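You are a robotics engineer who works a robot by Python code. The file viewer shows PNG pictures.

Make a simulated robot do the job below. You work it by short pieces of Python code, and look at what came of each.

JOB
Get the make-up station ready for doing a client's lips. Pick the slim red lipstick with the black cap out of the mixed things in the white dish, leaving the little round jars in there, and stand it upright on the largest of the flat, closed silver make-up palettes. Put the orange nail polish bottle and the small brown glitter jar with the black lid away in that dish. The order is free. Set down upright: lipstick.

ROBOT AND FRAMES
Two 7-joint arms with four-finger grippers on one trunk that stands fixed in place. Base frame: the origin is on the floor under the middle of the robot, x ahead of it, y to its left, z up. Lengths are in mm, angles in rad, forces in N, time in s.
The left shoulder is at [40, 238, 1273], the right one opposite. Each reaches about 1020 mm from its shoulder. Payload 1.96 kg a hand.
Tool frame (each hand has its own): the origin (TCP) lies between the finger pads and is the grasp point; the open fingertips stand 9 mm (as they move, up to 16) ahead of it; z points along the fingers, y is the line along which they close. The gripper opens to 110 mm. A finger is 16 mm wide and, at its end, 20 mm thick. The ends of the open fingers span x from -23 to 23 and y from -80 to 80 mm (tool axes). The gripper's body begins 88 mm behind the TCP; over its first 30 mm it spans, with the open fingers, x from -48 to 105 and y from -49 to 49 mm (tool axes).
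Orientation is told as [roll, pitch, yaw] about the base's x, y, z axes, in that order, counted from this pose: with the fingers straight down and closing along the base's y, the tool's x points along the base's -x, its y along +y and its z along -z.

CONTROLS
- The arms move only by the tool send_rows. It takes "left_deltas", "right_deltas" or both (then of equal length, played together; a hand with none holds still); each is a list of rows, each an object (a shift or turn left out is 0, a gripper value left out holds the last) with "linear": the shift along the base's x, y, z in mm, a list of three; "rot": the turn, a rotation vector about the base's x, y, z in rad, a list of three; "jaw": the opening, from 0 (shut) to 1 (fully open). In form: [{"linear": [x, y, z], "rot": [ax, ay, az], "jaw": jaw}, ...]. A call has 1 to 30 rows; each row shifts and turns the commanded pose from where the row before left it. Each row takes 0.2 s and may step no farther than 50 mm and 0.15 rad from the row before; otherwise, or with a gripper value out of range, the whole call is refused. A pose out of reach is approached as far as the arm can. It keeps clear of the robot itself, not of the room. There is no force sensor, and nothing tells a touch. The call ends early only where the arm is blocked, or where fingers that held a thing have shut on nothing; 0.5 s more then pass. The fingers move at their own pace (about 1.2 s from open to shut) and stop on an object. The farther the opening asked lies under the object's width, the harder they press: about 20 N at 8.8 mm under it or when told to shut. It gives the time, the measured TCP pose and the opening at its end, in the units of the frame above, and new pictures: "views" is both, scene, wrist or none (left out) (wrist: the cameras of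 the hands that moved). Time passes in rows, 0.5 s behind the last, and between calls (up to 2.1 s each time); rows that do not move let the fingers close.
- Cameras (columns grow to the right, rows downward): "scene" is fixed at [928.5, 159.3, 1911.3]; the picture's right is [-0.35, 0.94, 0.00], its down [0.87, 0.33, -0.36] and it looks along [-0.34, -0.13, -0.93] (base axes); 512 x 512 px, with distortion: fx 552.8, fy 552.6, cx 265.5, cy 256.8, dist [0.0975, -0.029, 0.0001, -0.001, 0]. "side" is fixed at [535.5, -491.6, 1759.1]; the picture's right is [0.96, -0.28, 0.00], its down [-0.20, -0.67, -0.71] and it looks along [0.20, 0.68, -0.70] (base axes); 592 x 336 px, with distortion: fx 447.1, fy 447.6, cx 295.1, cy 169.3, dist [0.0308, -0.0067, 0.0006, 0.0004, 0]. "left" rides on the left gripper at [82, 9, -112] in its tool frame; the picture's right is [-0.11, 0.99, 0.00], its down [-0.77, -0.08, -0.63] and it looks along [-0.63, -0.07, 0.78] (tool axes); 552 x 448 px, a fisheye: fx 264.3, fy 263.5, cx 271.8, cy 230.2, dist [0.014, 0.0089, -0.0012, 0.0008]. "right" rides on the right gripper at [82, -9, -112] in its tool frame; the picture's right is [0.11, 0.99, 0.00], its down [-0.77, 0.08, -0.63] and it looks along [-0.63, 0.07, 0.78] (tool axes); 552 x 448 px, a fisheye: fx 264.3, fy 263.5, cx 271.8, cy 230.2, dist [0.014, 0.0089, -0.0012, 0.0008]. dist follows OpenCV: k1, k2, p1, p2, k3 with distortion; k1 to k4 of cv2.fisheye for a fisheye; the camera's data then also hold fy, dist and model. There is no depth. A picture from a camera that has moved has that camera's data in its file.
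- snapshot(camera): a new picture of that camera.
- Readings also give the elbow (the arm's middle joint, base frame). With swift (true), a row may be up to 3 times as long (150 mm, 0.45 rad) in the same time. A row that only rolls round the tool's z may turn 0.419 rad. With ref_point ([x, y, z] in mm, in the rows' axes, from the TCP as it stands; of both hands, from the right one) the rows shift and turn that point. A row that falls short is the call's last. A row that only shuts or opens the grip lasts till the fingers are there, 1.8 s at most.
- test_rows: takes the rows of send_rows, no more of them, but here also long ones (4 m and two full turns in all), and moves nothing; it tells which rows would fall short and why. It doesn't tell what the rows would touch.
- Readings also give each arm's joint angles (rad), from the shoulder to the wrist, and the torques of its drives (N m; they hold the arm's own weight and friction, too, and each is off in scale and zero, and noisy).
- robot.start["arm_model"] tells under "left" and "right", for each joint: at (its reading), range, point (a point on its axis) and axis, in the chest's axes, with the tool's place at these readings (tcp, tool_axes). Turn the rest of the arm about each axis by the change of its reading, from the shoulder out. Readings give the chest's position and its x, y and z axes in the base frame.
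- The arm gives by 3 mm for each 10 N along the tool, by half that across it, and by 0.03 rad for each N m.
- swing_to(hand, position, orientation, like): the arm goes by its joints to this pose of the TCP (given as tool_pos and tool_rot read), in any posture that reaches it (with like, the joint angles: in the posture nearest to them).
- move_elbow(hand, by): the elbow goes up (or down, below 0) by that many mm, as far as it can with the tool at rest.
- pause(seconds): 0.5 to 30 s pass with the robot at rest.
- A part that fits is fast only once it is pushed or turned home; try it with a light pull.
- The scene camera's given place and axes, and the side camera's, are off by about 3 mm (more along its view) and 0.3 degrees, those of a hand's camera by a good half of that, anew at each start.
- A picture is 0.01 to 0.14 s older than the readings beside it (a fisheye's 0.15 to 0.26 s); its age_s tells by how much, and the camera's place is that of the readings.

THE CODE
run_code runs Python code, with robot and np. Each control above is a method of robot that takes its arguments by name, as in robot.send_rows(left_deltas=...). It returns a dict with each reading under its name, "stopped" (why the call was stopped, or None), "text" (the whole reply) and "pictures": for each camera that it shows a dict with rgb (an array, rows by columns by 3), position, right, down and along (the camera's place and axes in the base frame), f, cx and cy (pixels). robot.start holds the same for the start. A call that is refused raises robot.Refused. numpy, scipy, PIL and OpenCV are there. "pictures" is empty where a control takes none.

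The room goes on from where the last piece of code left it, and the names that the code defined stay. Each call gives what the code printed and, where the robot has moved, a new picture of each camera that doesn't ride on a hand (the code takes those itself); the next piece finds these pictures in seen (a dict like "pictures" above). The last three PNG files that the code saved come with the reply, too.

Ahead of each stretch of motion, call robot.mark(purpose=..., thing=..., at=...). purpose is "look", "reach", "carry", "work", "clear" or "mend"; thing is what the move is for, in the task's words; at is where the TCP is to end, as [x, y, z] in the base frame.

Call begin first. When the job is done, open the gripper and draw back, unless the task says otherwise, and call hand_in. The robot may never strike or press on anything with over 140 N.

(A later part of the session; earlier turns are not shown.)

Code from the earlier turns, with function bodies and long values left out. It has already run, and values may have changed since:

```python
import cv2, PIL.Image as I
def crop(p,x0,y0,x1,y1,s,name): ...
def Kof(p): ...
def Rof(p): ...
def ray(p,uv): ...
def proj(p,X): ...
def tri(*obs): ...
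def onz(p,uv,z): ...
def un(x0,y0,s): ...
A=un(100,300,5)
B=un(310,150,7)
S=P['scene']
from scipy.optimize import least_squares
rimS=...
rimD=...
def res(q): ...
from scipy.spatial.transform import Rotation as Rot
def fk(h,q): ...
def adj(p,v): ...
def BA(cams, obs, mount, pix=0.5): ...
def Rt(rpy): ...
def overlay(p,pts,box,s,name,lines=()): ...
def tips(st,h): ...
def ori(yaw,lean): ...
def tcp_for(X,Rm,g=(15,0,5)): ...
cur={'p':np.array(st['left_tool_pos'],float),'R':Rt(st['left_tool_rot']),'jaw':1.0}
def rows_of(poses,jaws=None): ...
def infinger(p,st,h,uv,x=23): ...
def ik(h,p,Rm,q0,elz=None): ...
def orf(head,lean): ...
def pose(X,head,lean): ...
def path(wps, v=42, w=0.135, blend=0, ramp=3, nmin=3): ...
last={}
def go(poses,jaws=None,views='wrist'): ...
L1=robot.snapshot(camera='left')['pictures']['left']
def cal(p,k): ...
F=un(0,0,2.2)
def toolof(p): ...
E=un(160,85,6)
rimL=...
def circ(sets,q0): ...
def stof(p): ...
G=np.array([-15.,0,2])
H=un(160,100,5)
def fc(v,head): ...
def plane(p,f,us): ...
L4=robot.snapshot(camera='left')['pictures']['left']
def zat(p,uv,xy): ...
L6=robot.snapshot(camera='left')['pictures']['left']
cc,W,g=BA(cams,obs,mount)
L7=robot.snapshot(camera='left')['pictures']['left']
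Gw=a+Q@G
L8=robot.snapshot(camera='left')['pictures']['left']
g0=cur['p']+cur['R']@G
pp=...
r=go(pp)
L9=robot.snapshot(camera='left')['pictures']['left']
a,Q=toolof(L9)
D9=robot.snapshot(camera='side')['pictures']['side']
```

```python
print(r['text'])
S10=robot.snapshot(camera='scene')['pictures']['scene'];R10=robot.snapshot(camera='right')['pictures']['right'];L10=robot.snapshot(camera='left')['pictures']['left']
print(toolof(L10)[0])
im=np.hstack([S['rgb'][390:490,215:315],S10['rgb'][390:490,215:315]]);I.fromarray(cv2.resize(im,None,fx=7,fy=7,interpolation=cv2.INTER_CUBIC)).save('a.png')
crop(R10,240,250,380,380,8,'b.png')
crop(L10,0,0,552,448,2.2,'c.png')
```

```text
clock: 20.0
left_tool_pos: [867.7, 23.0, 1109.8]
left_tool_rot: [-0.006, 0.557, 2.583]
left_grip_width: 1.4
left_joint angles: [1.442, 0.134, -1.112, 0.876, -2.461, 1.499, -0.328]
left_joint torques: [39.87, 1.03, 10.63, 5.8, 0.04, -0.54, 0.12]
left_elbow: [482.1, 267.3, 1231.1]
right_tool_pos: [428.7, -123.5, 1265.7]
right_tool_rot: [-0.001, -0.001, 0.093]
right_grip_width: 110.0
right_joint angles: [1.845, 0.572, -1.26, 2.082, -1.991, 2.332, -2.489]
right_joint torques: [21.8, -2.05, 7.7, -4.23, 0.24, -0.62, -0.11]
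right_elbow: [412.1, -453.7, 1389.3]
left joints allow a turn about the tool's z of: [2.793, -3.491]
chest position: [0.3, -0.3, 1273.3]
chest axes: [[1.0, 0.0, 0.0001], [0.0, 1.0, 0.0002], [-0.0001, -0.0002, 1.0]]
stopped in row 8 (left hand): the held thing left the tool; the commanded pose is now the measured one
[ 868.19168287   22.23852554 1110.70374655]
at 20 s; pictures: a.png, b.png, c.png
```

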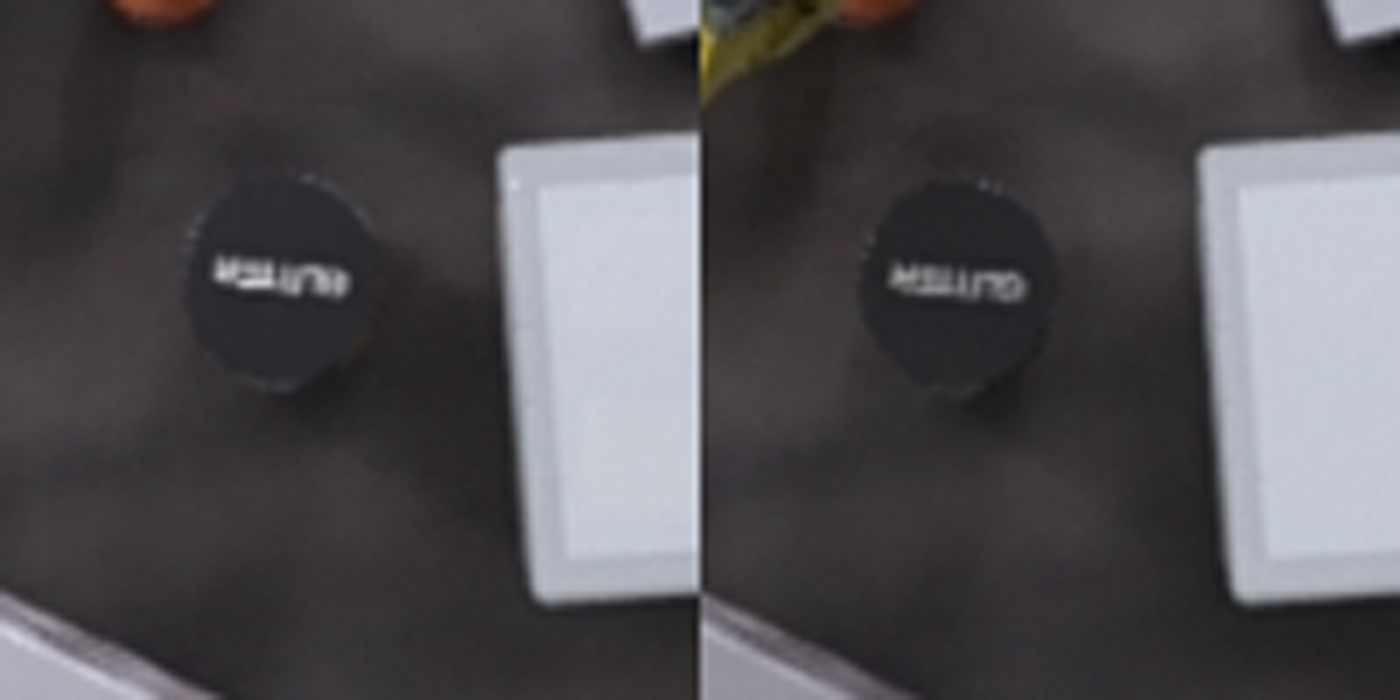

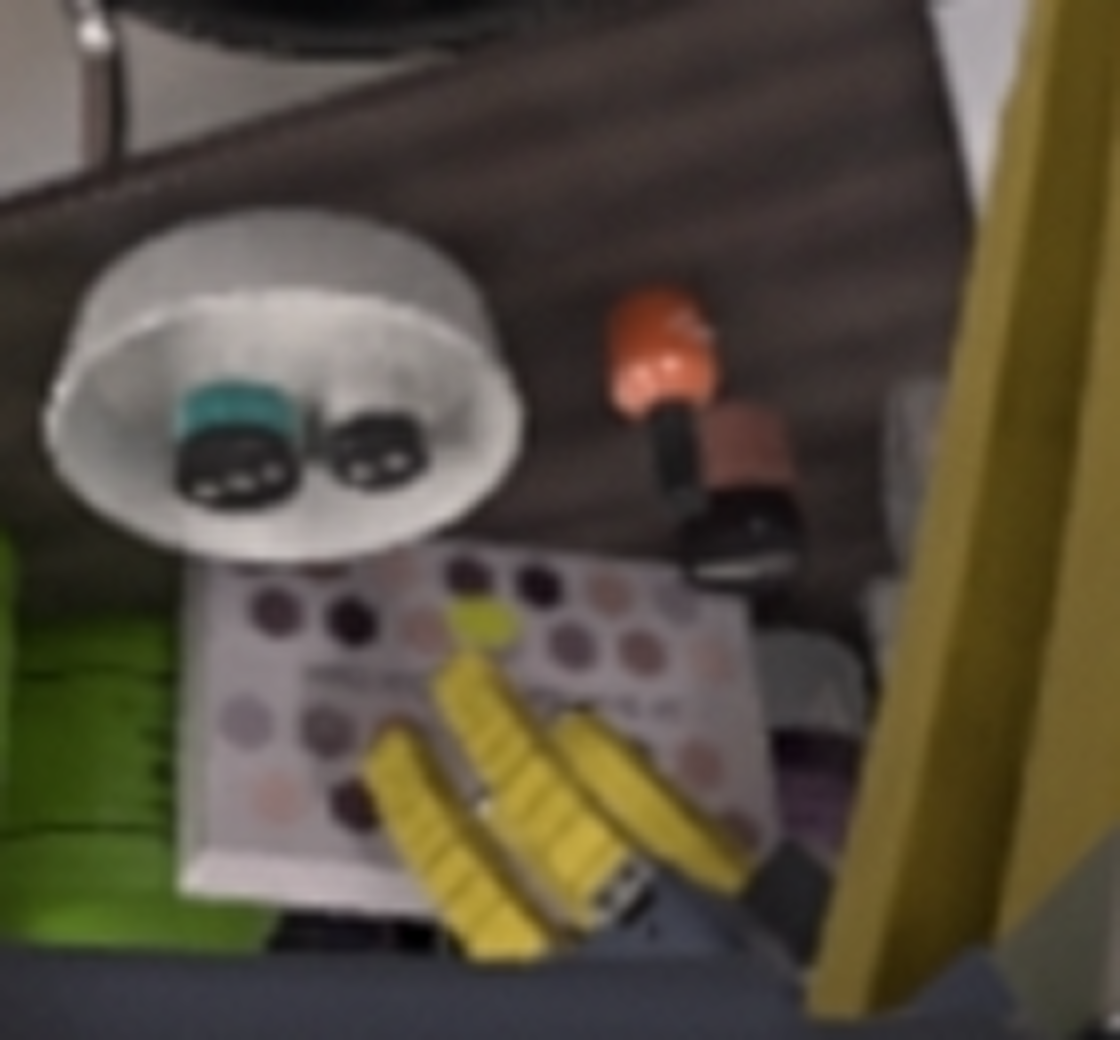

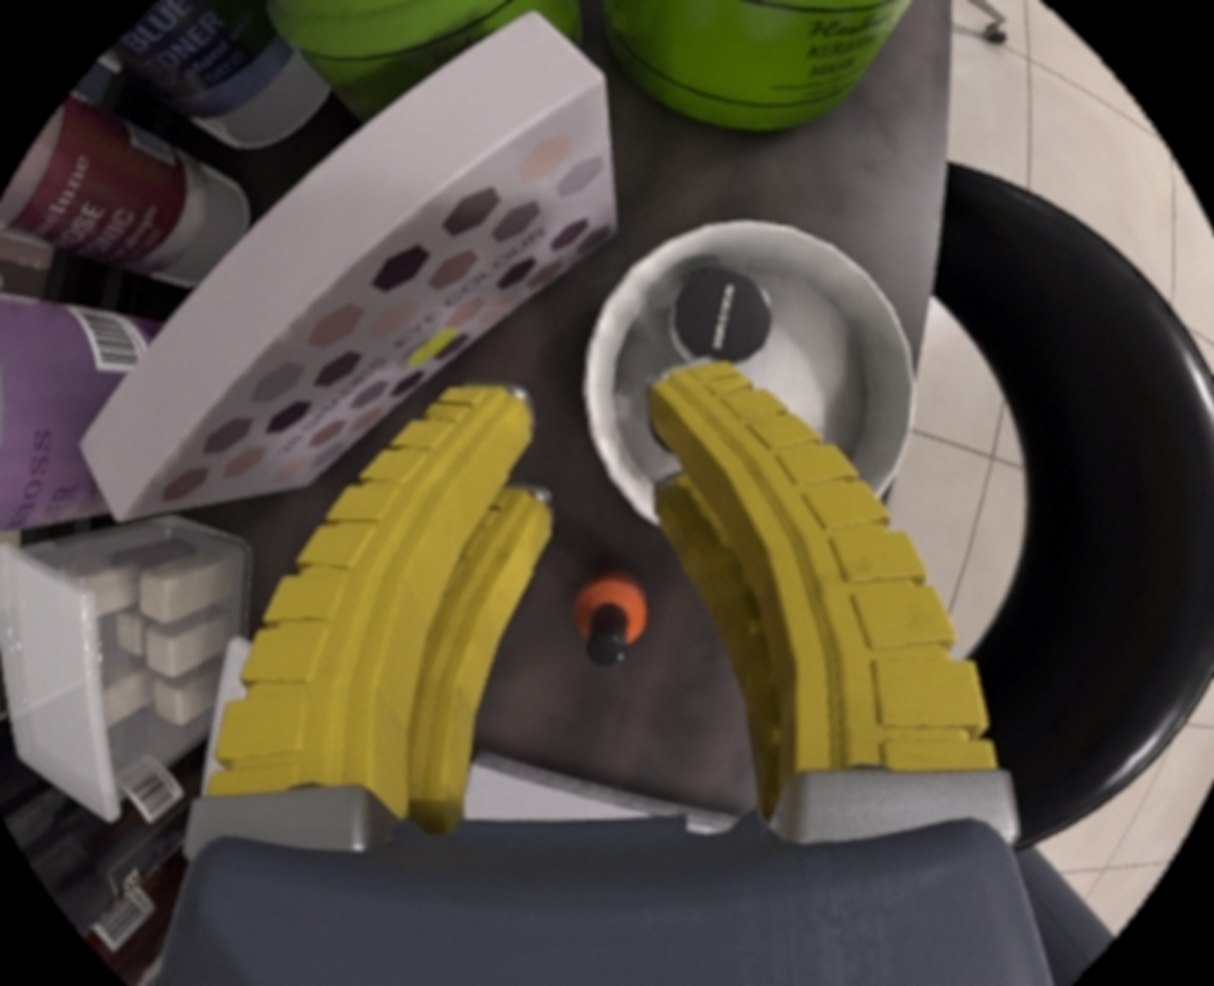

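```python
K=un(215,390,7)
old=onz(cc['S'],K(282,279),1029.5);new=onz(cc['S'],K(259,285),1029.5);gl=W['gl']+new-old;print(new-old,gl)
print('56 outer',[infinger(L6,stof(L6),'left',F(*u)) for u in[(795,361),(828,392),(857,425),(884,455),(902,487),(935,540),(952,592),(980,665),(995,750)]])
print('56 outer',[infinger(L6,stof(L6),'left',F(*u)) for u in[(392,398),(360,433),(335,463),(312,500),(289,536),(266,578),(250,632),(218,705)]])
print('48 outer',[infinger(L1,stof(L1),'left',F(*u)) for u in[(778,362),(810,390),(837,420),(865,450),(892,487),(930,535),(950,592),(980,664)]])
```

```text
[ 2.8 -4.2  0. ] [ 883.28160498  126.08695884 1029.46629439]
56 outer [array([23., 49., 10.]), array([23. , 51.8, -6. ]), array([ 23. ,  53.3, -19.8]), array([ 23. ,  54.7, -30.5]), array([ 23. ,  54.2, -40.1]), array([ 23. ,  54.3, -53.5]), array([ 23. ,  52.3, -64.2]), array([ 23. ,  51. , -76.8]), array([ 23. ,  47.9, -88.7])]
56 outer [array([ 23. , -49. ,  11.2]), array([ 23. , -52.1,  -4.5]), array([ 23. , -54. , -16.2]), array([ 23. , -54.3, -28.9]), array([ 23. , -55. , -39.6]), array([ 23. , -55. , -50.5]), array([ 23. , -52.5, -62.7]), array([ 23. , -52.2, -76.6])]
48 outer [array([23. , 44.8,  9.9]), array([23. , 48.1, -4.7]), array([ 23. ,  49.8, -17.6]), array([ 23. ,  51.6, -28.5]), array([ 23. ,  52.4, -39.9]), array([ 23. ,  54. , -52.3]), array([ 23. ,  52. , -64.1]), array([ 23. ,  51.1, -76.7])]
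at 20 s; pictures: none, as the robot has not moved
```

```python
cur['p']=(np.array(last['left_tool_pos'])+toolof(L10)[0])/2;cur['R']=Rt(last['left_tool_rot'])
e=(W['cb4']-W['cb1'])[:2];e/=np.linalg.norm(e);nb=np.array([-e[1],e[0]])
zs=np.linspace(-88,14,52);yo=np.interp(zs,[-88,-50,-30,-5,14],[48,55,54.5,52,48])
fp=np.array([[x,s*y,z] for z,y in zip(zs,yo) for x in(-23,23) for s in(-1,1)]+[[-48,y,z] for y in(-49,49) for z in(-88,-118)])
P4=np.array([0,0,11.])
def pose4(X,hd,ln,ro=0,P=P4):
    Q=Rot.from_rotvec(np.radians(ro)*np.array([np.cos(np.radians(hd)),np.sin(np.radians(hd)),0])).as_matrix()@orf(hd,ln);return (np.array(X,float)-Q@P,Q)
for ro in(0,2,4,6):
    out=[]
    for hd in range(-80,-40,1):
        for ln in range(18,42):
            a,Q=pose4((gl[0],gl[1],1018),hd,ln,ro);rch=np.linalg.norm(a-228*Q[:,2]-[40,238.3,1273.3])
            if rch>783:continue
            Xs=a+fp@Q.T;d=-(Xs[:,:2]-W['cb1'][:2])@nb;dz=Xs[:,2]-1054.5
            cl=np.where((d>0)&(dz>0),np.hypot(d,dz),np.maximum(d,dz)).min();out.append((round(cl,1),hd,ln,round(rch)))
    print(ro,[tuple(map(float,o)) for o in sorted(out)[-5:]])
a,Q=pose((882,128.8,1022.3),-55,32);print(np.linalg.norm(a-228*Q[:,2]-[40,238.3,1273.3]))
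Xs=a+[0,2.4,0.7]+fp@Q.T;d=-(Xs[:,:2]-W['cb1'][:2])@nb;dz=Xs[:,2]-1054.5;print(np.where((d>0)&(dz>0),np.hypot(d,dz),np.maximum(d,dz)).min())
im=np.hstack([L7['rgb'][180:290,210:340],L8['rgb'][180:290,210:340]]);im=(255*(im/255.)**.55).astype(np.uint8);I.fromarray(cv2.resize(im,None,fx=6,fy=6,interpolation=cv2.INTER_CUBIC)).save('a.png')
```

```text
0 [(-0.5, -55.0, 28.0, 780.0), (-0.4, -58.0, 30.0, 782.0), (-0.4, -57.0, 29.0, 782.0), (-0.1, -52.0, 25.0, 783.0), (0.1, -55.0, 27.0, 783.0)]
2 [(3.0, -56.0, 25.0, 782.0), (3.2, -61.0, 29.0, 782.0), (3.2, -60.0, 28.0, 782.0), (3.5, -59.0, 27.0, 783.0), (3.6, -58.0, 26.0, 783.0)]
4 [(7.0, -59.0, 24.0, 782.0), (7.1, -58.0, 23.0, 783.0), (7.4, -63.0, 27.0, 782.0), (7.5, -62.0, 26.0, 782.0), (7.6, -61.0, 25.0, 783.0)]
6 [(11.0, -62.0, 23.0, 781.0), (11.0, -61.0, 22.0, 782.0), (11.1, -60.0, 21.0, 783.0), (11.7, -63.0, 23.0, 782.0), (11.8, -62.0, 22.0, 783.0)]
781.122839277136
7.898534779465869
at 20 s; pictures: a.png
```

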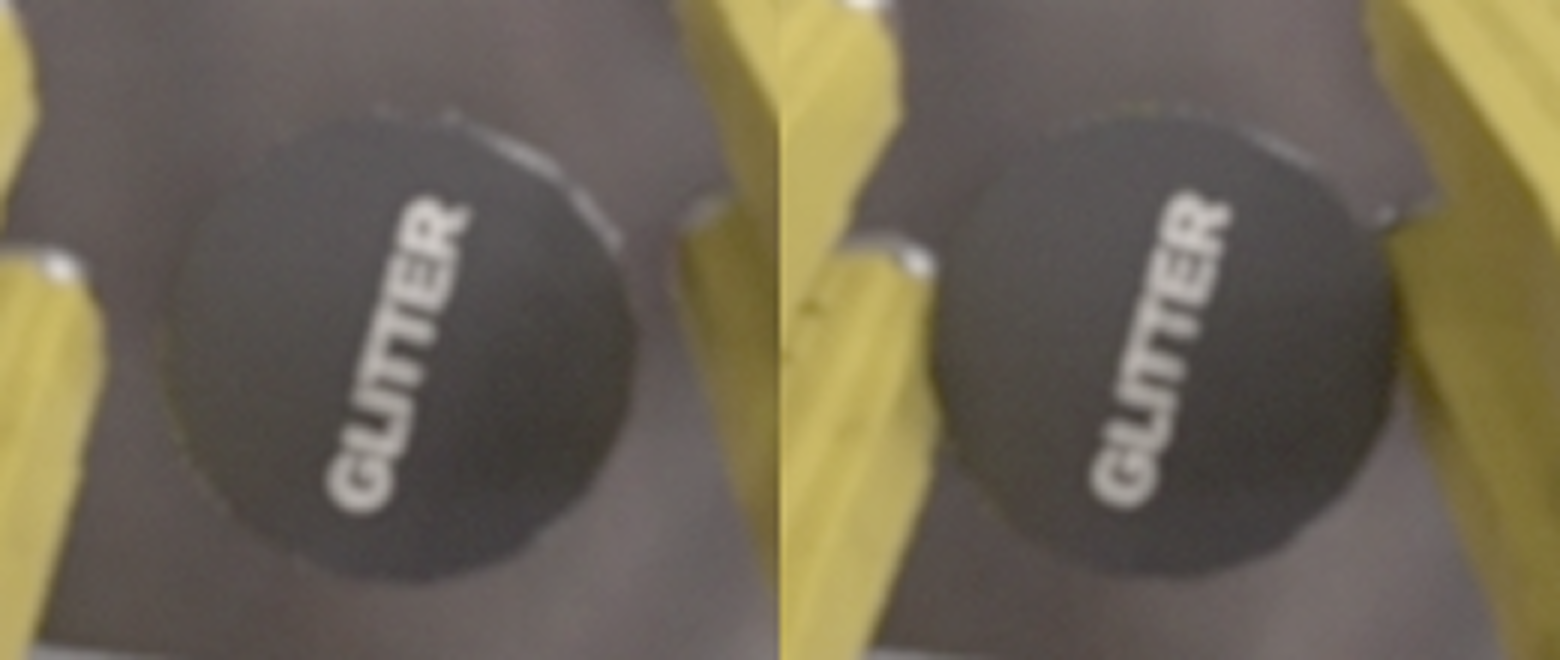

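```python
def path(wps,v=42,w=0.135,blend=0,ramp=3,nmin=3):
    from scipy.spatial.transform import Slerp
    v=np.broadcast_to(v,len(wps))
    ps=[cur['p']]+[a for a,_ in wps];Rs=[cur['R']]+[b for _,b in wps]
    c=np.r_[0,np.cumsum([max(np.linalg.norm(ps[i+1]-ps[i])/v[i],Rot.from_matrix(Rs[i+1]@Rs[i].T).magnitude()/w,1e-3) for i in range(len(wps))])]
    sl=Slerp(c,Rot.from_matrix(np.array(Rs)));ps=np.array(ps)
    n=nmin
    while True:
        k=np.arange(n);sp=np.minimum(1,np.minimum(k+.6,n-k-.6)/ramp)
        if sp.sum()>=c[-1]:break
        n+=1
    s=np.minimum(np.cumsum(sp)/sp.sum()*c[-1],c[-1]);o=[]
    for a in s:
        b=min(blend,a,c[-1]-a);aa=np.clip(np.linspace(a-b,a+b,9),0,c[-1])
        o.append((np.array([np.interp(aa,c,ps[:,j]).mean() for j in range(3)]),sl(aa).mean().as_matrix()))
    return o
o4=(-58,23.5,4.5)
pp=path([pose4((881,120,1080),*o4),pose4((884.3,124,1055),*o4),pose4((884.3,124,1017.5),*o4)],v=[30,18,12],w=0.12,blend=0.6,ramp=2)
t=robot.test_rows(left_deltas=rows_of(pp+[pose4((884,122,1090),*o4),pose4((827,-24,1090),3,23.5,4.5),pose4((827,-24,1022),3,23.5,4.5)]));print(len(pp),t['text'])
assert 'every row is in reach' in t['text']
robot.mark(purpose='mend',thing='small brown glitter jar with the black lid',at=[float(a) for a in pp[-1][0]])
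r=go(pp,[0.5]*len(pp))
L11=robot.snapshot(camera='left')['pictures']['left'];a,Q=toolof(L11);Gw=a+Q@P4;print(Gw)
overlay(L11,[a+Q@[x,y,11] for x in(-23,-7,7,23) for y in(-28,28)]+[Gw,Gw+[0,0,1030-Gw[2]]],(160,100,380,320),5,'a.png')
crop(robot.snapshot(camera='side')['pictures']['side'],310,130,430,250,9,'b.png')
crop(robot.snapshot(camera='right')['pictures']['right'],270,260,390,380,8,'c.png')
```

```text
11 every row is in reach
stopped None t 22.4 tcp [882.0, 127.4, 1025.8] err [ 0.7  0.1 -1.8] [-0.001 -0.002  0.   ] G [ 875.7  138.7 1018. ] w 56.8
[1.442, 0.131, -1.173, 0.461, -2.183, 1.499, -1.197] [41.45, -0.38, 8.0, 6.14, 0.56, -0.28, 0.15] [479.2, 266.7, 1229.9]
[ 884.00065827  124.11397352 1017.11028268]
at 22 s; pictures: scene, side, a.png, b.png, c.png
```

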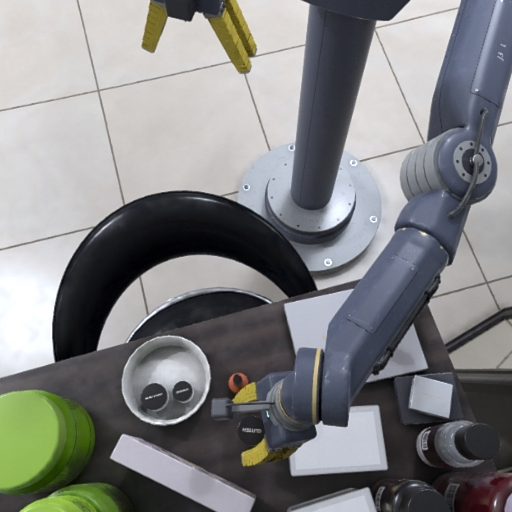

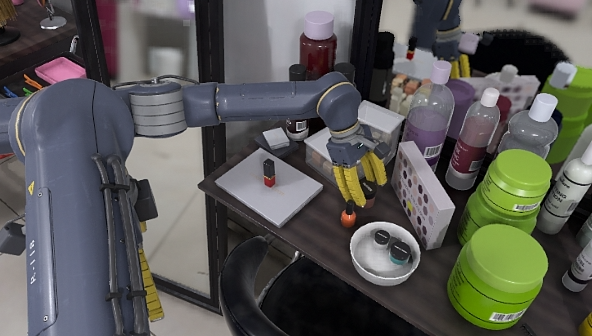

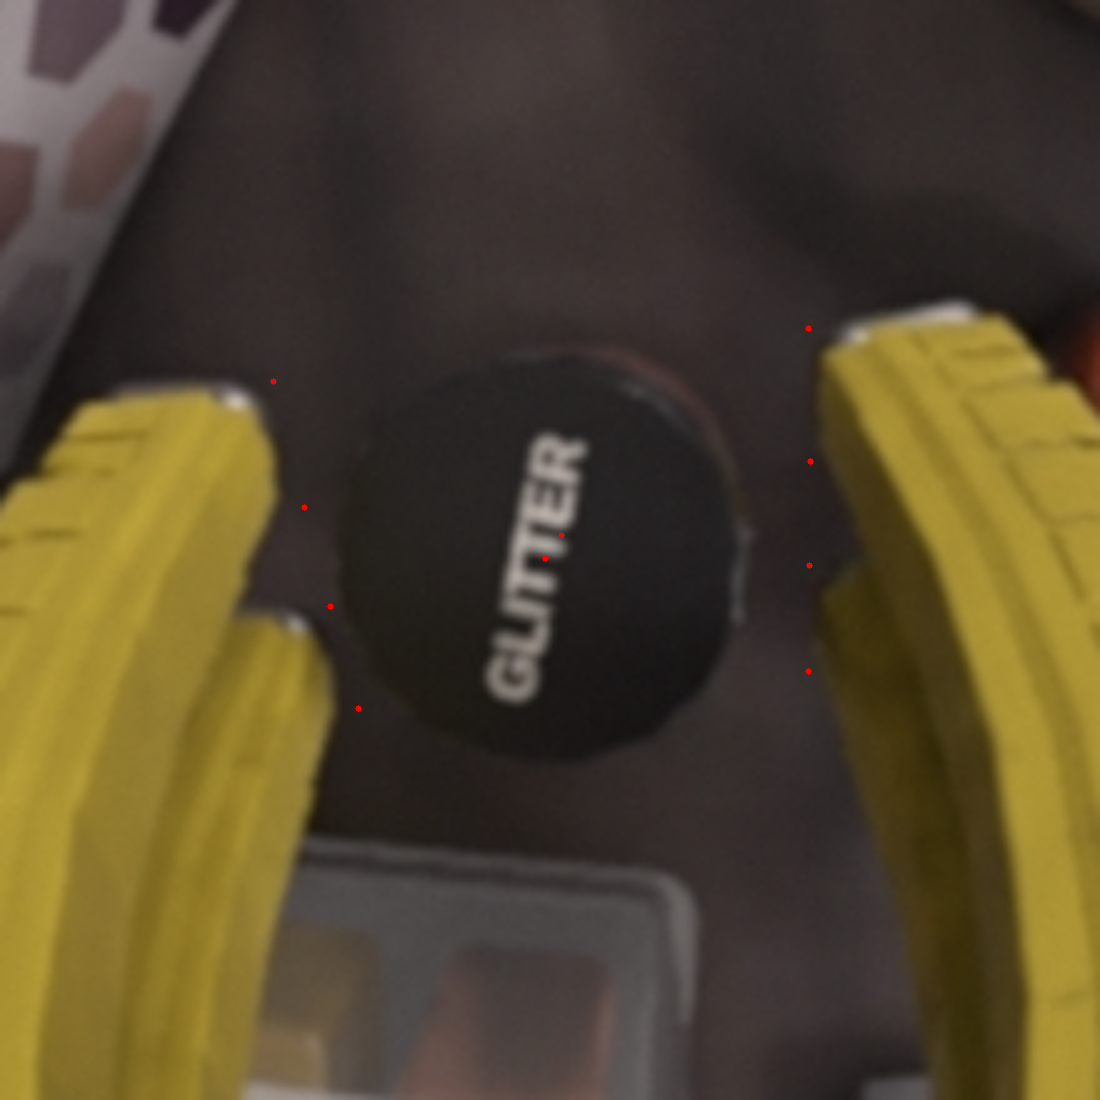

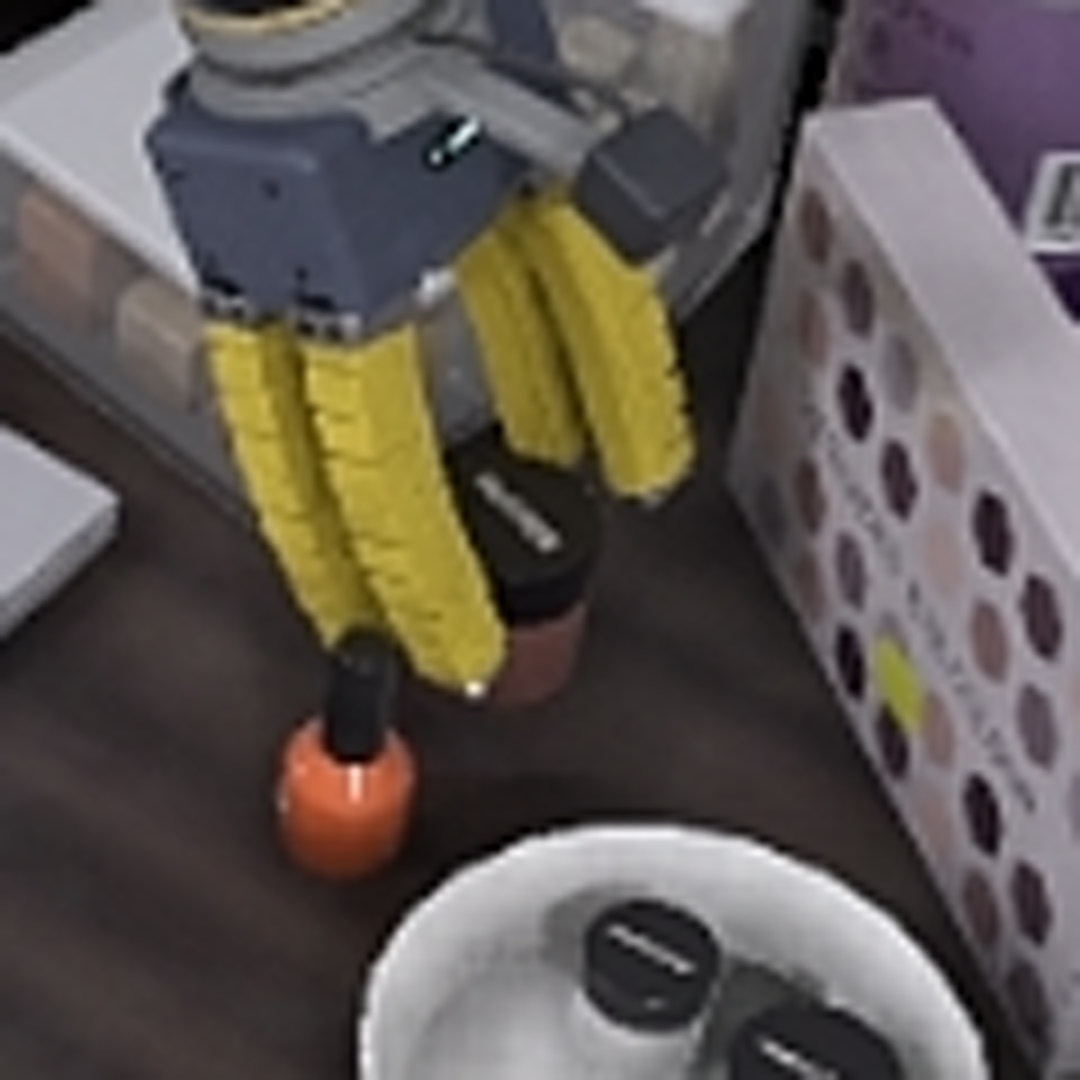

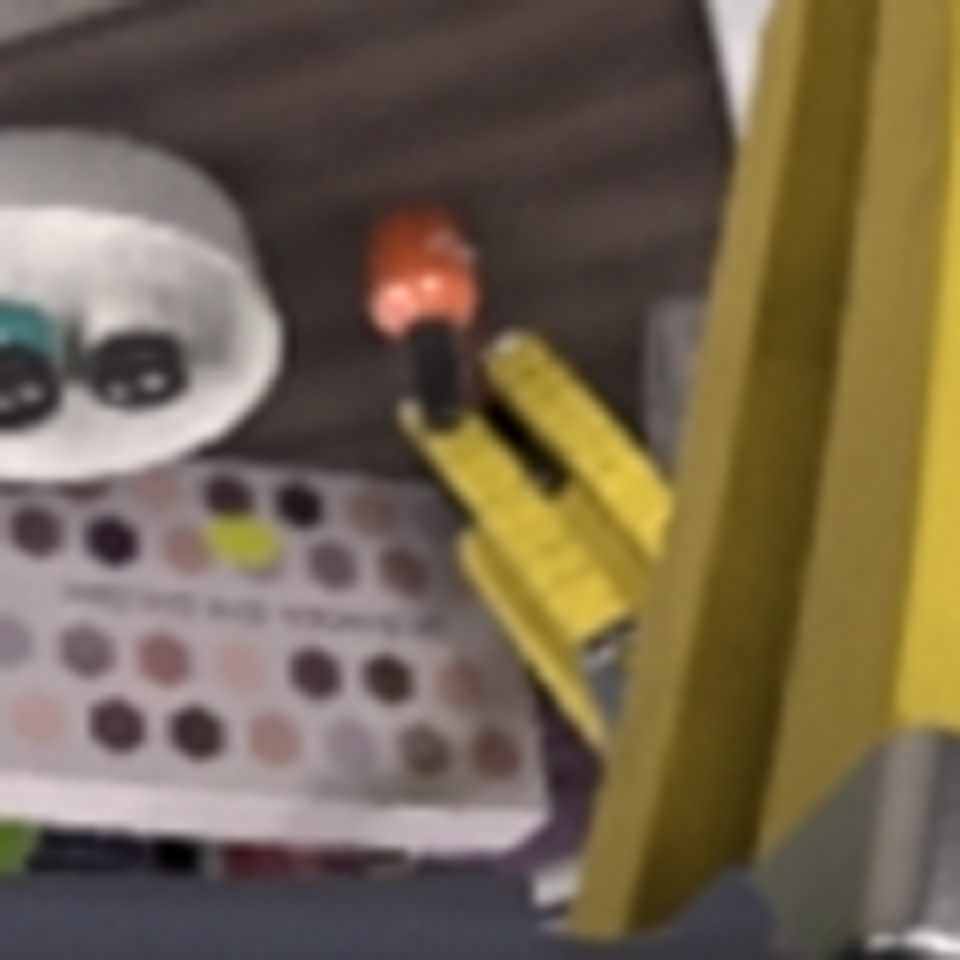

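```python
r=go([(cur['p'],cur['R'])],[0.0])
L12=robot.snapshot(camera='left')['pictures']['left'];a,Q=toolof(L12);Gw=a+Q@P4;print(Gw)
crop(L12,160,100,380,320,5,'a.png')
crop(robot.snapshot(camera='side')['pictures']['side'],310,130,430,250,9,'b.png')
```

```text
stopped None t 23.8 tcp [881.6, 126.0, 1027.7] err [ 0.3 -1.3  0.1] [-0.002 -0.001  0.001] G [ 875.3  137.3 1019.9] w 35.7
[1.445, 0.131, -1.173, 0.463, -2.183, 1.503, -1.199] [39.59, -0.09, 7.07, 5.58, 0.35, -0.2, 0.15] [481.7, 265.9, 1229.5]
[ 882.82447855  123.71121534 1017.59295486]
at 24 s; pictures: scene, side, a.png, b.png
```

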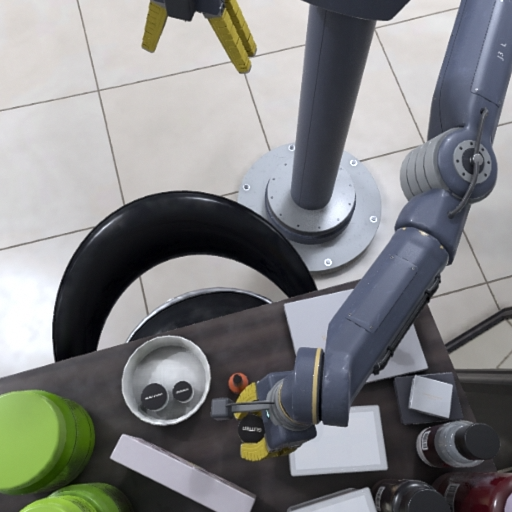

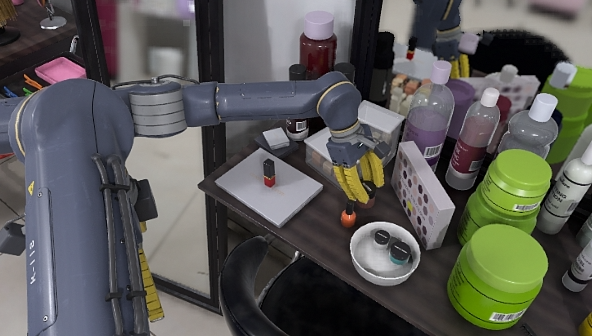

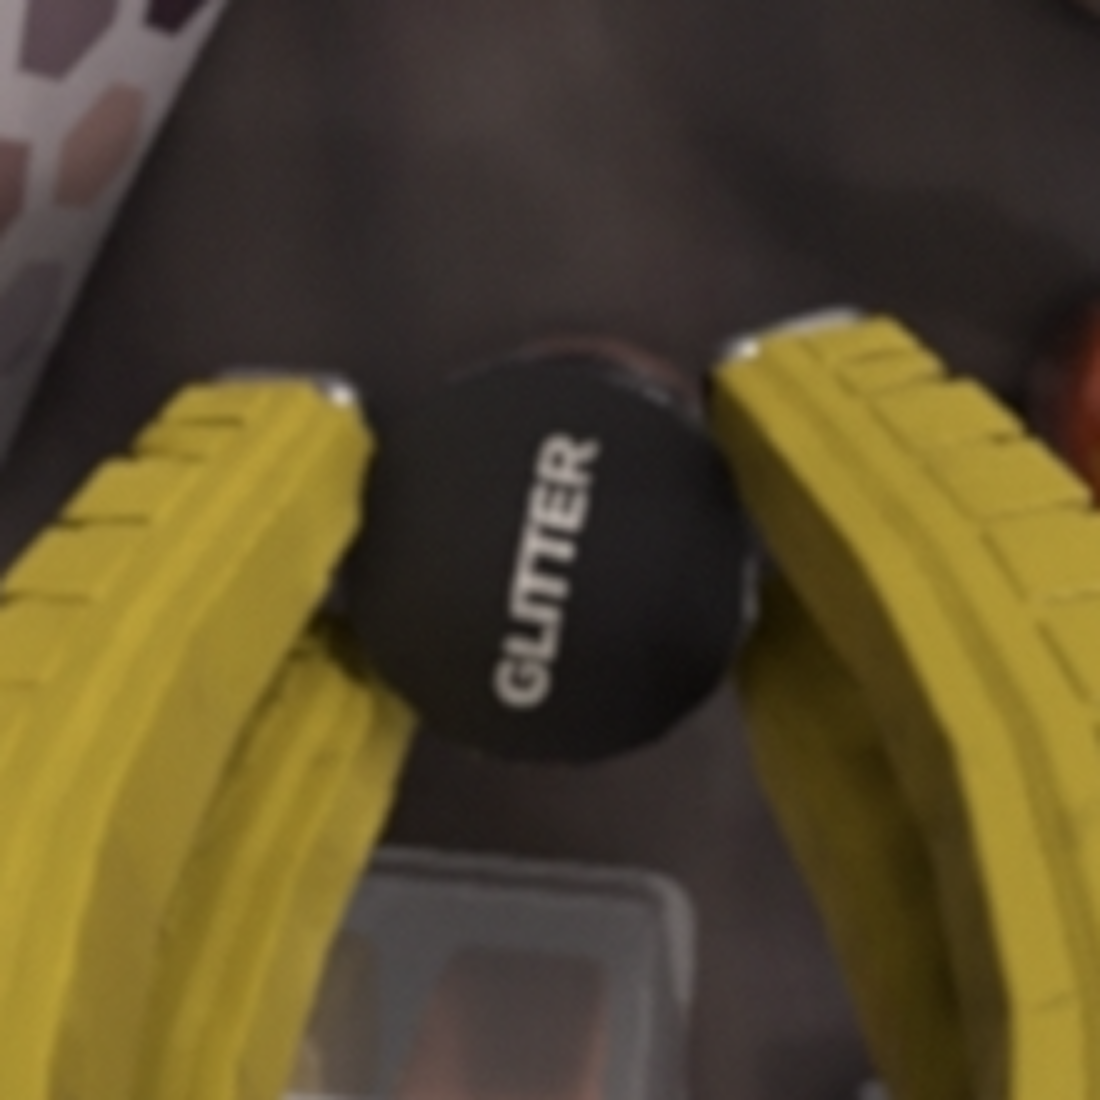

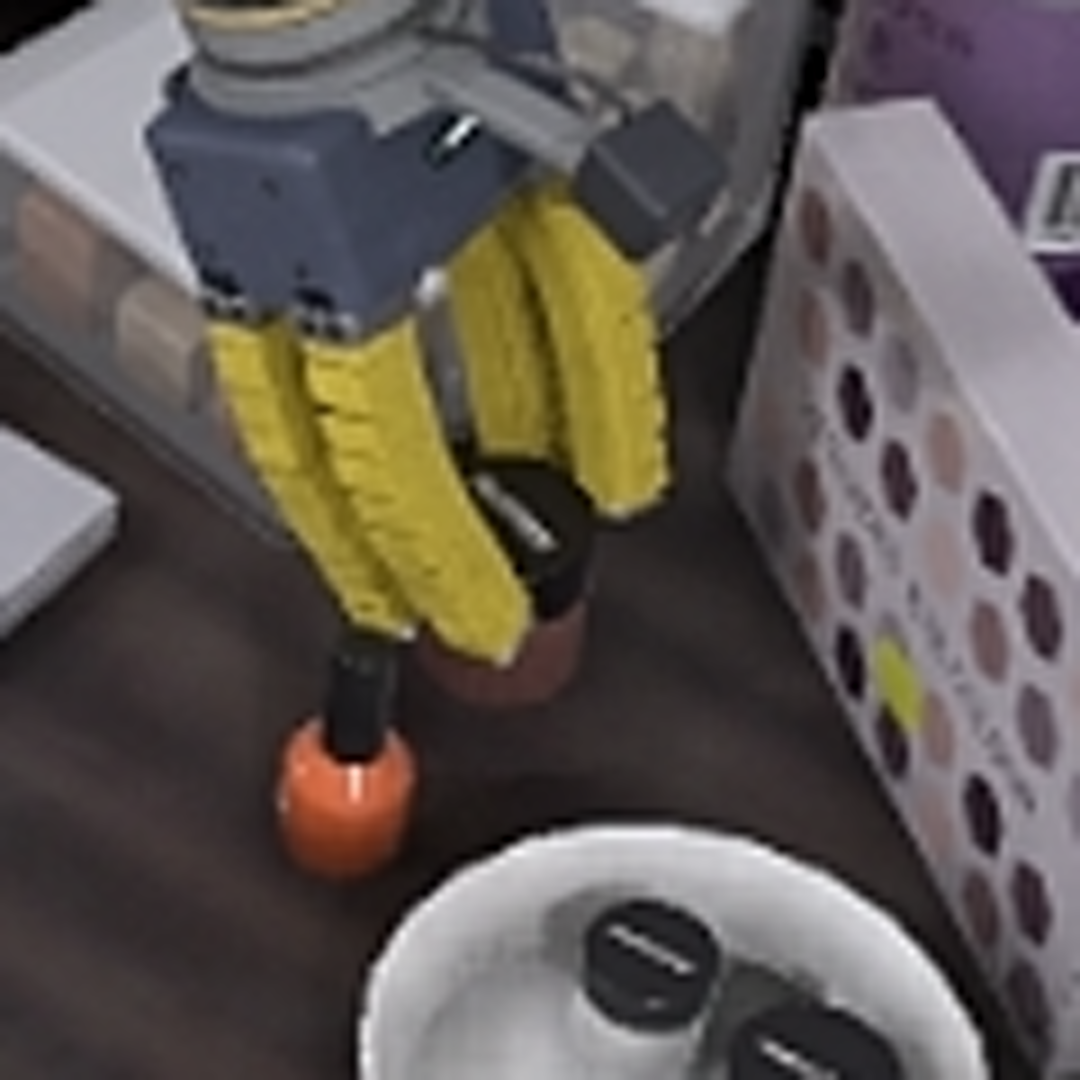

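```python
pp=path([pose4((884.3,122,1050),*o4),pose4((884,114,1076),*o4),pose4((878,50,1082),-36,23.5,4.5),pose4((832,-20,1076),-5,23.5,4.5),pose4((828,-26,1057),-2,23.5,4.5)],v=[18,24,30,30,18],w=0.14,blend=0.7)
t=robot.test_rows(left_deltas=rows_of(pp+[pose4((828,-26,1020),-2,23.5,4.5)]));print(len(pp),t['text'])
assert 'every row is in reach' in t['text']
robot.mark(purpose='carry',thing='glitter jar into the white dish',at=[float(a) for a in pose4((828,-26,1022),-2,23.5,4.5)[0]])
r=go(pp)
L13=robot.snapshot(camera='left')['pictures']['left'];a,Q=toolof(L13);print(a+Q@P4)
D13=robot.snapshot(camera='side')['pictures']['side']
crop(L13,160,70,380,290,5,'a.png')
crop(D13,320,170,440,300,8,'b.png')
crop(robot.snapshot(camera='right')['pictures']['right'],220,250,380,380,7,'c.png')
```

```text
14 every row is in reach
stopped None t 27.0 tcp [823.5, -27.5, 1066.3] err [-0.1 -0.9 -0.8] [-0.002 -0.    -0.007] G [ 810.6  -26.4 1058.5] w 34.6
[1.541, -0.014, -1.491, 0.848, -2.498, 1.656, 0.33] [39.62, -0.57, 11.16, 3.2, -0.3, -0.51, 0.15] [477.4, 198.2, 1261.7]
[ 826.81204173  -27.31011005 1056.02849604]
at 27 s; pictures: scene, side, a.png, b.png, c.png
```

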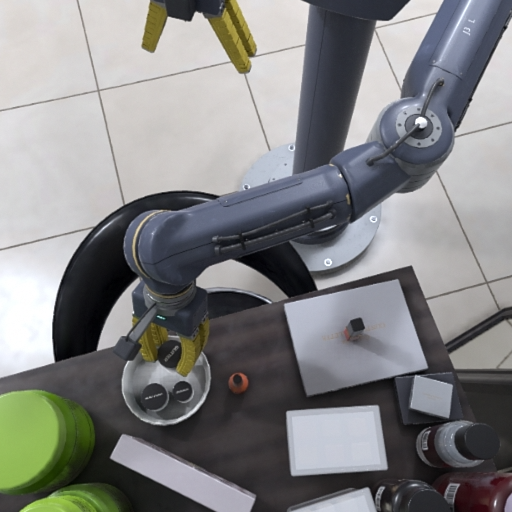

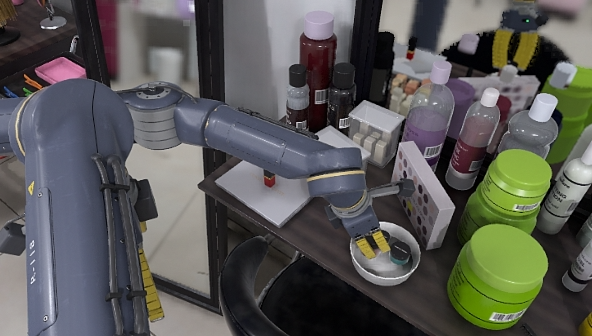

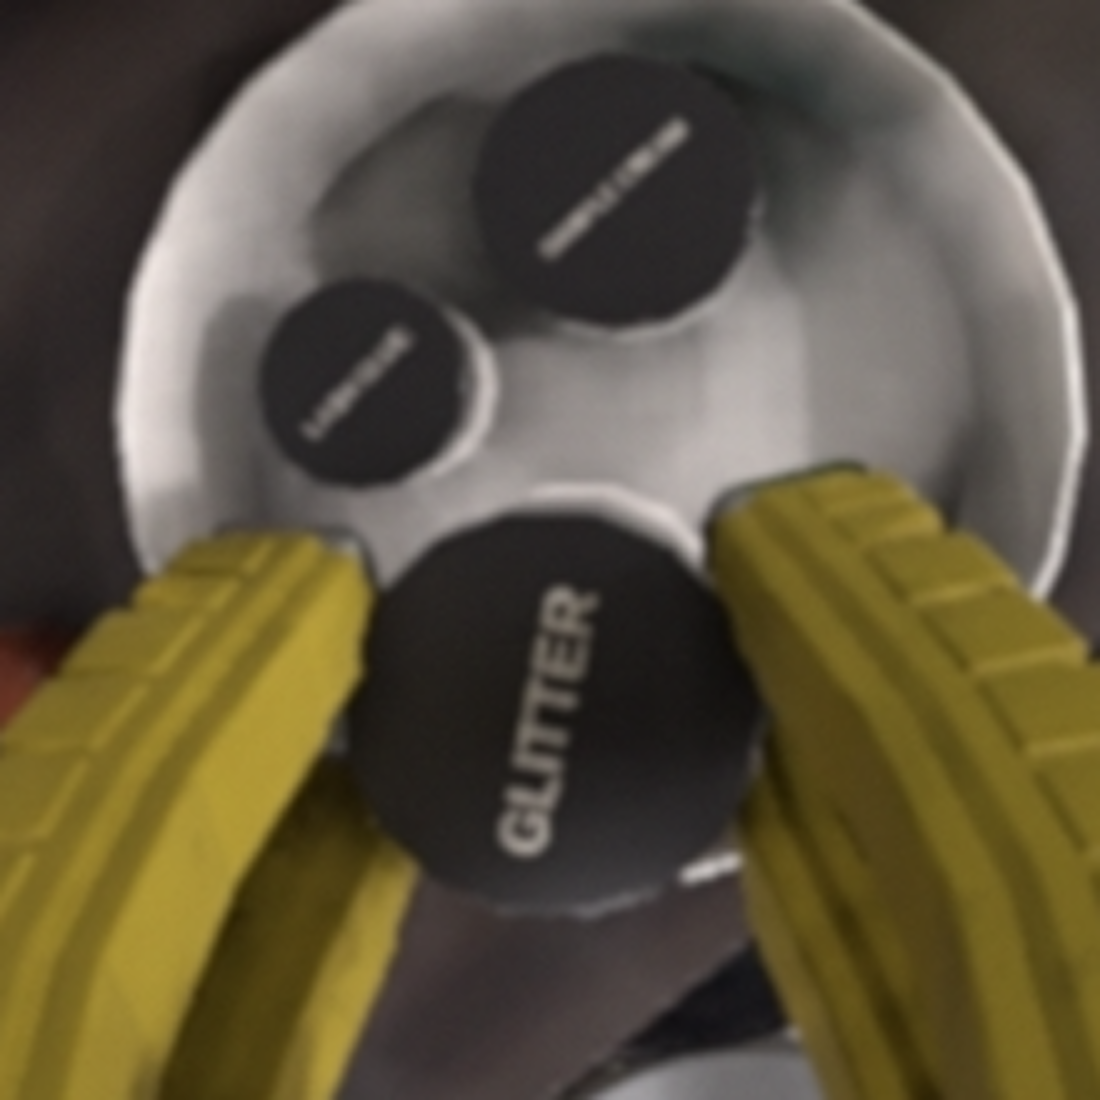

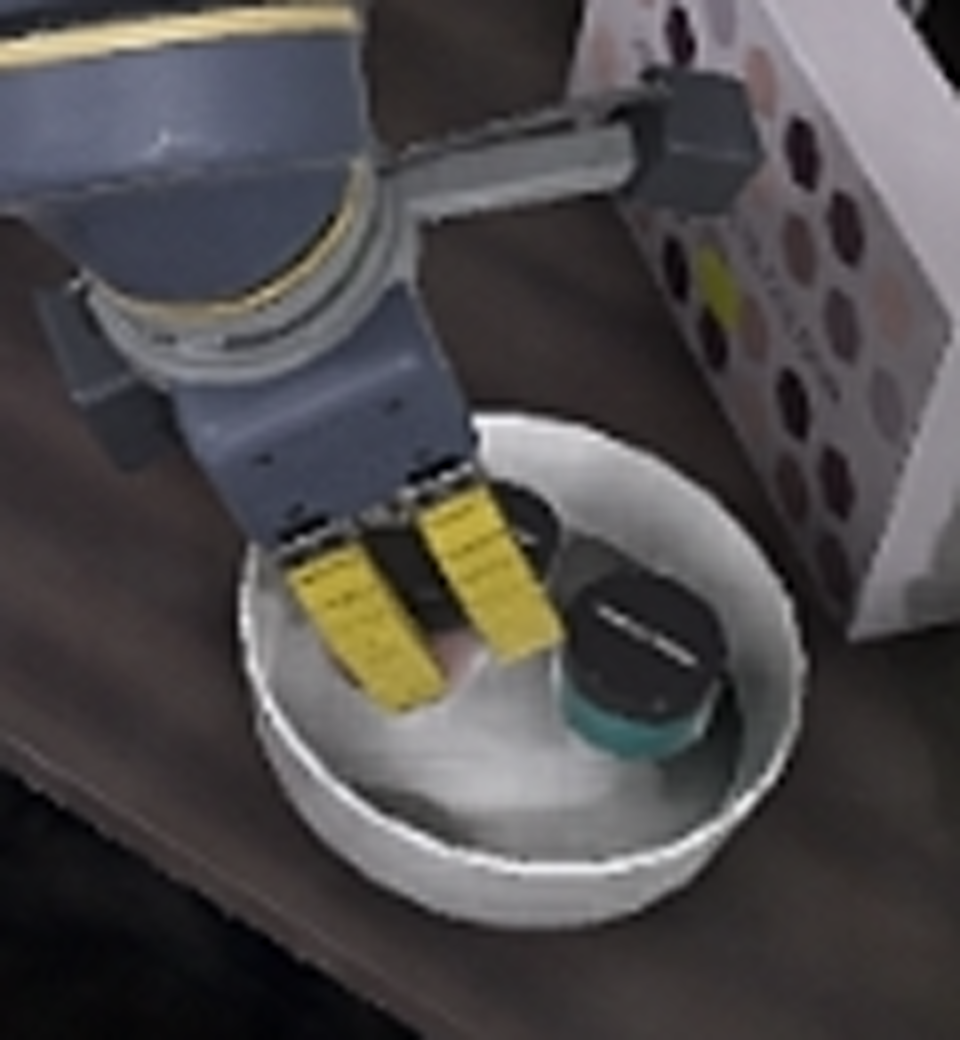

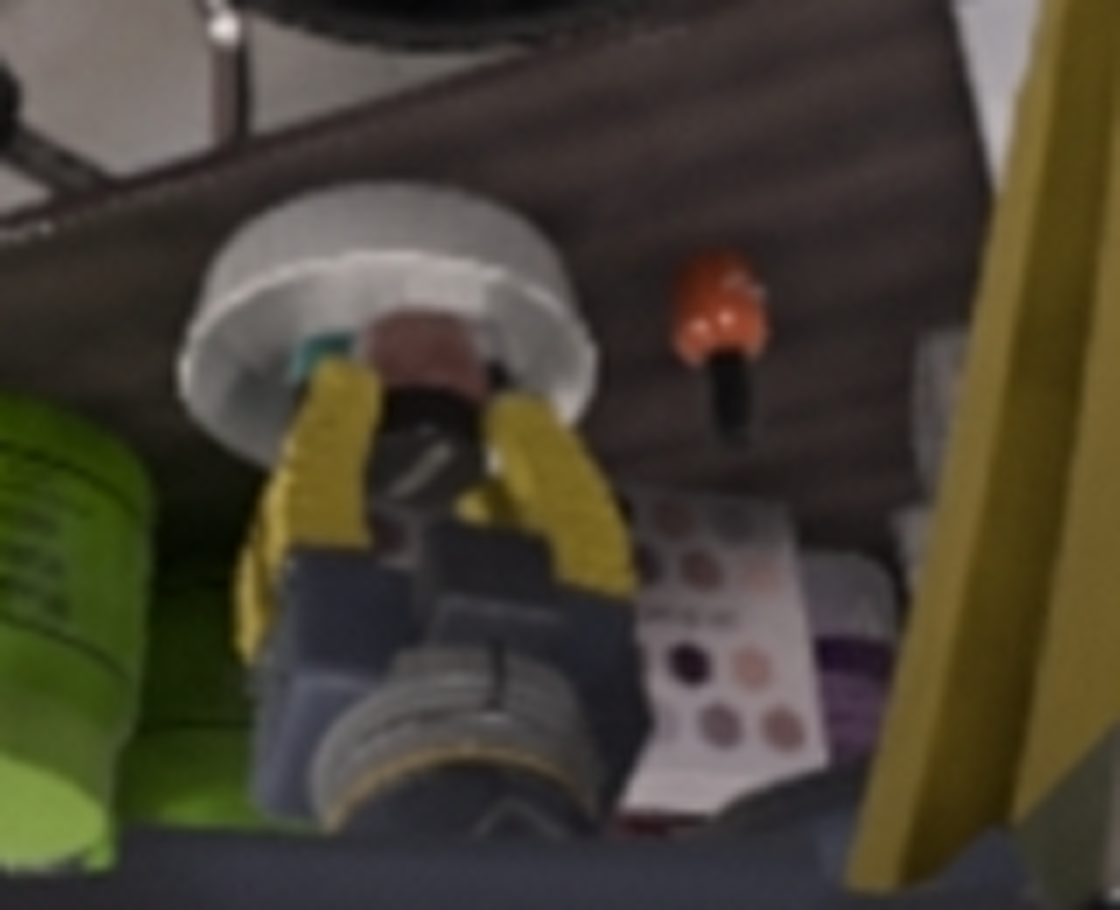

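```python
H2=un(160,70,5)
def circz(p,f,pts,z):
    X=np.array([onz(p,f(*u),z) for u in pts]);q=least_squares(lambda q:np.hypot(X[:,0]-q[0],X[:,1]-q[1])-q[2],[*X.mean(0)[:2],30]).x;return q.round(1)
rc=circz(L13,H2,[(135,560),(114,420),(130,270),(240,90),(340,8),(940,65),(1030,185),(1080,310),(1088,430),(1050,590)],1014)
jc=onz(L13,H2(553,716),1068.5);print('rim',rc,'jar',jc,jc[:2]-rc[:2])
print('big',circz(L13,H2,[(472,190),(615,52),(757,190),(620,326)],1010.3),'small',circz(L13,H2,[(258,385),(365,278),(468,380),(365,488)],1015.4))
for x in(-21,21):
  for y in(-44,44):
    X=a+Q@[x,y,12];print(x,y,X.round(1),np.hypot(*(X[:2]-rc[:2])).round(1))
print('tips',[infinger(L4,stof(L4),'left',H(*u),15) for u in[(457,462),(627,425),(455,480),(632,462)]])
```

```text
rim [857.8 -29.9  71.3] jar [ 825.9  -27.8 1068.5] [-31.9   2.1]
big [889.9 -38.3  20.3] small [866.8   0.8  15.4]
-21 -44 [ 809.7   18.  1050. ] 67.8
-21 44 [ 806.3  -69.7 1043.5] 65.1
21 -44 [ 848.2   15.2 1066.7] 46.1
21 44 [ 844.7  -72.5 1060.3] 44.5
tips [array([15. , -9. ,  3.6]), array([15. ,  8.5,  8. ]), array([15. , -8.9,  0.1]), array([15. ,  8.7,  0.4])]
at 27 s; pictures: none, as the robot has not moved
```

```python
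r=go(path([pose4((830,-25.5,1022.0),-2,23.5,4.5)],v=11,ramp=2.5))
L14=robot.snapshot(camera='left')['pictures']['left'];a,Q=toolof(L14);print(a+Q@P4)
crop(L14,150,50,400,300,4.4,'a.png')
crop(robot.snapshot(camera='side')['pictures']['side'],320,170,440,300,8,'b.png')
crop(robot.snapshot(camera='right')['pictures']['right'],220,250,380,380,7,'c.png')
```

```text
stopped None t 28.5 tcp [826.8, -25.9, 1033.4] err [1.2 0.2 1.3] [-0.005  0.    -0.006] G [ 813.9  -24.8 1025.6] w 35.1
[1.518, -0.021, -1.552, 0.822, -2.44, 1.573, 0.372] [37.01, -0.28, 10.02, 2.29, -0.07, -0.39, 0.12] [478.5, 197.9, 1249.2]
[ 830.06091825  -27.36671532 1023.49744448]
at 28 s; pictures: scene, side, a.png, b.png, c.png
```

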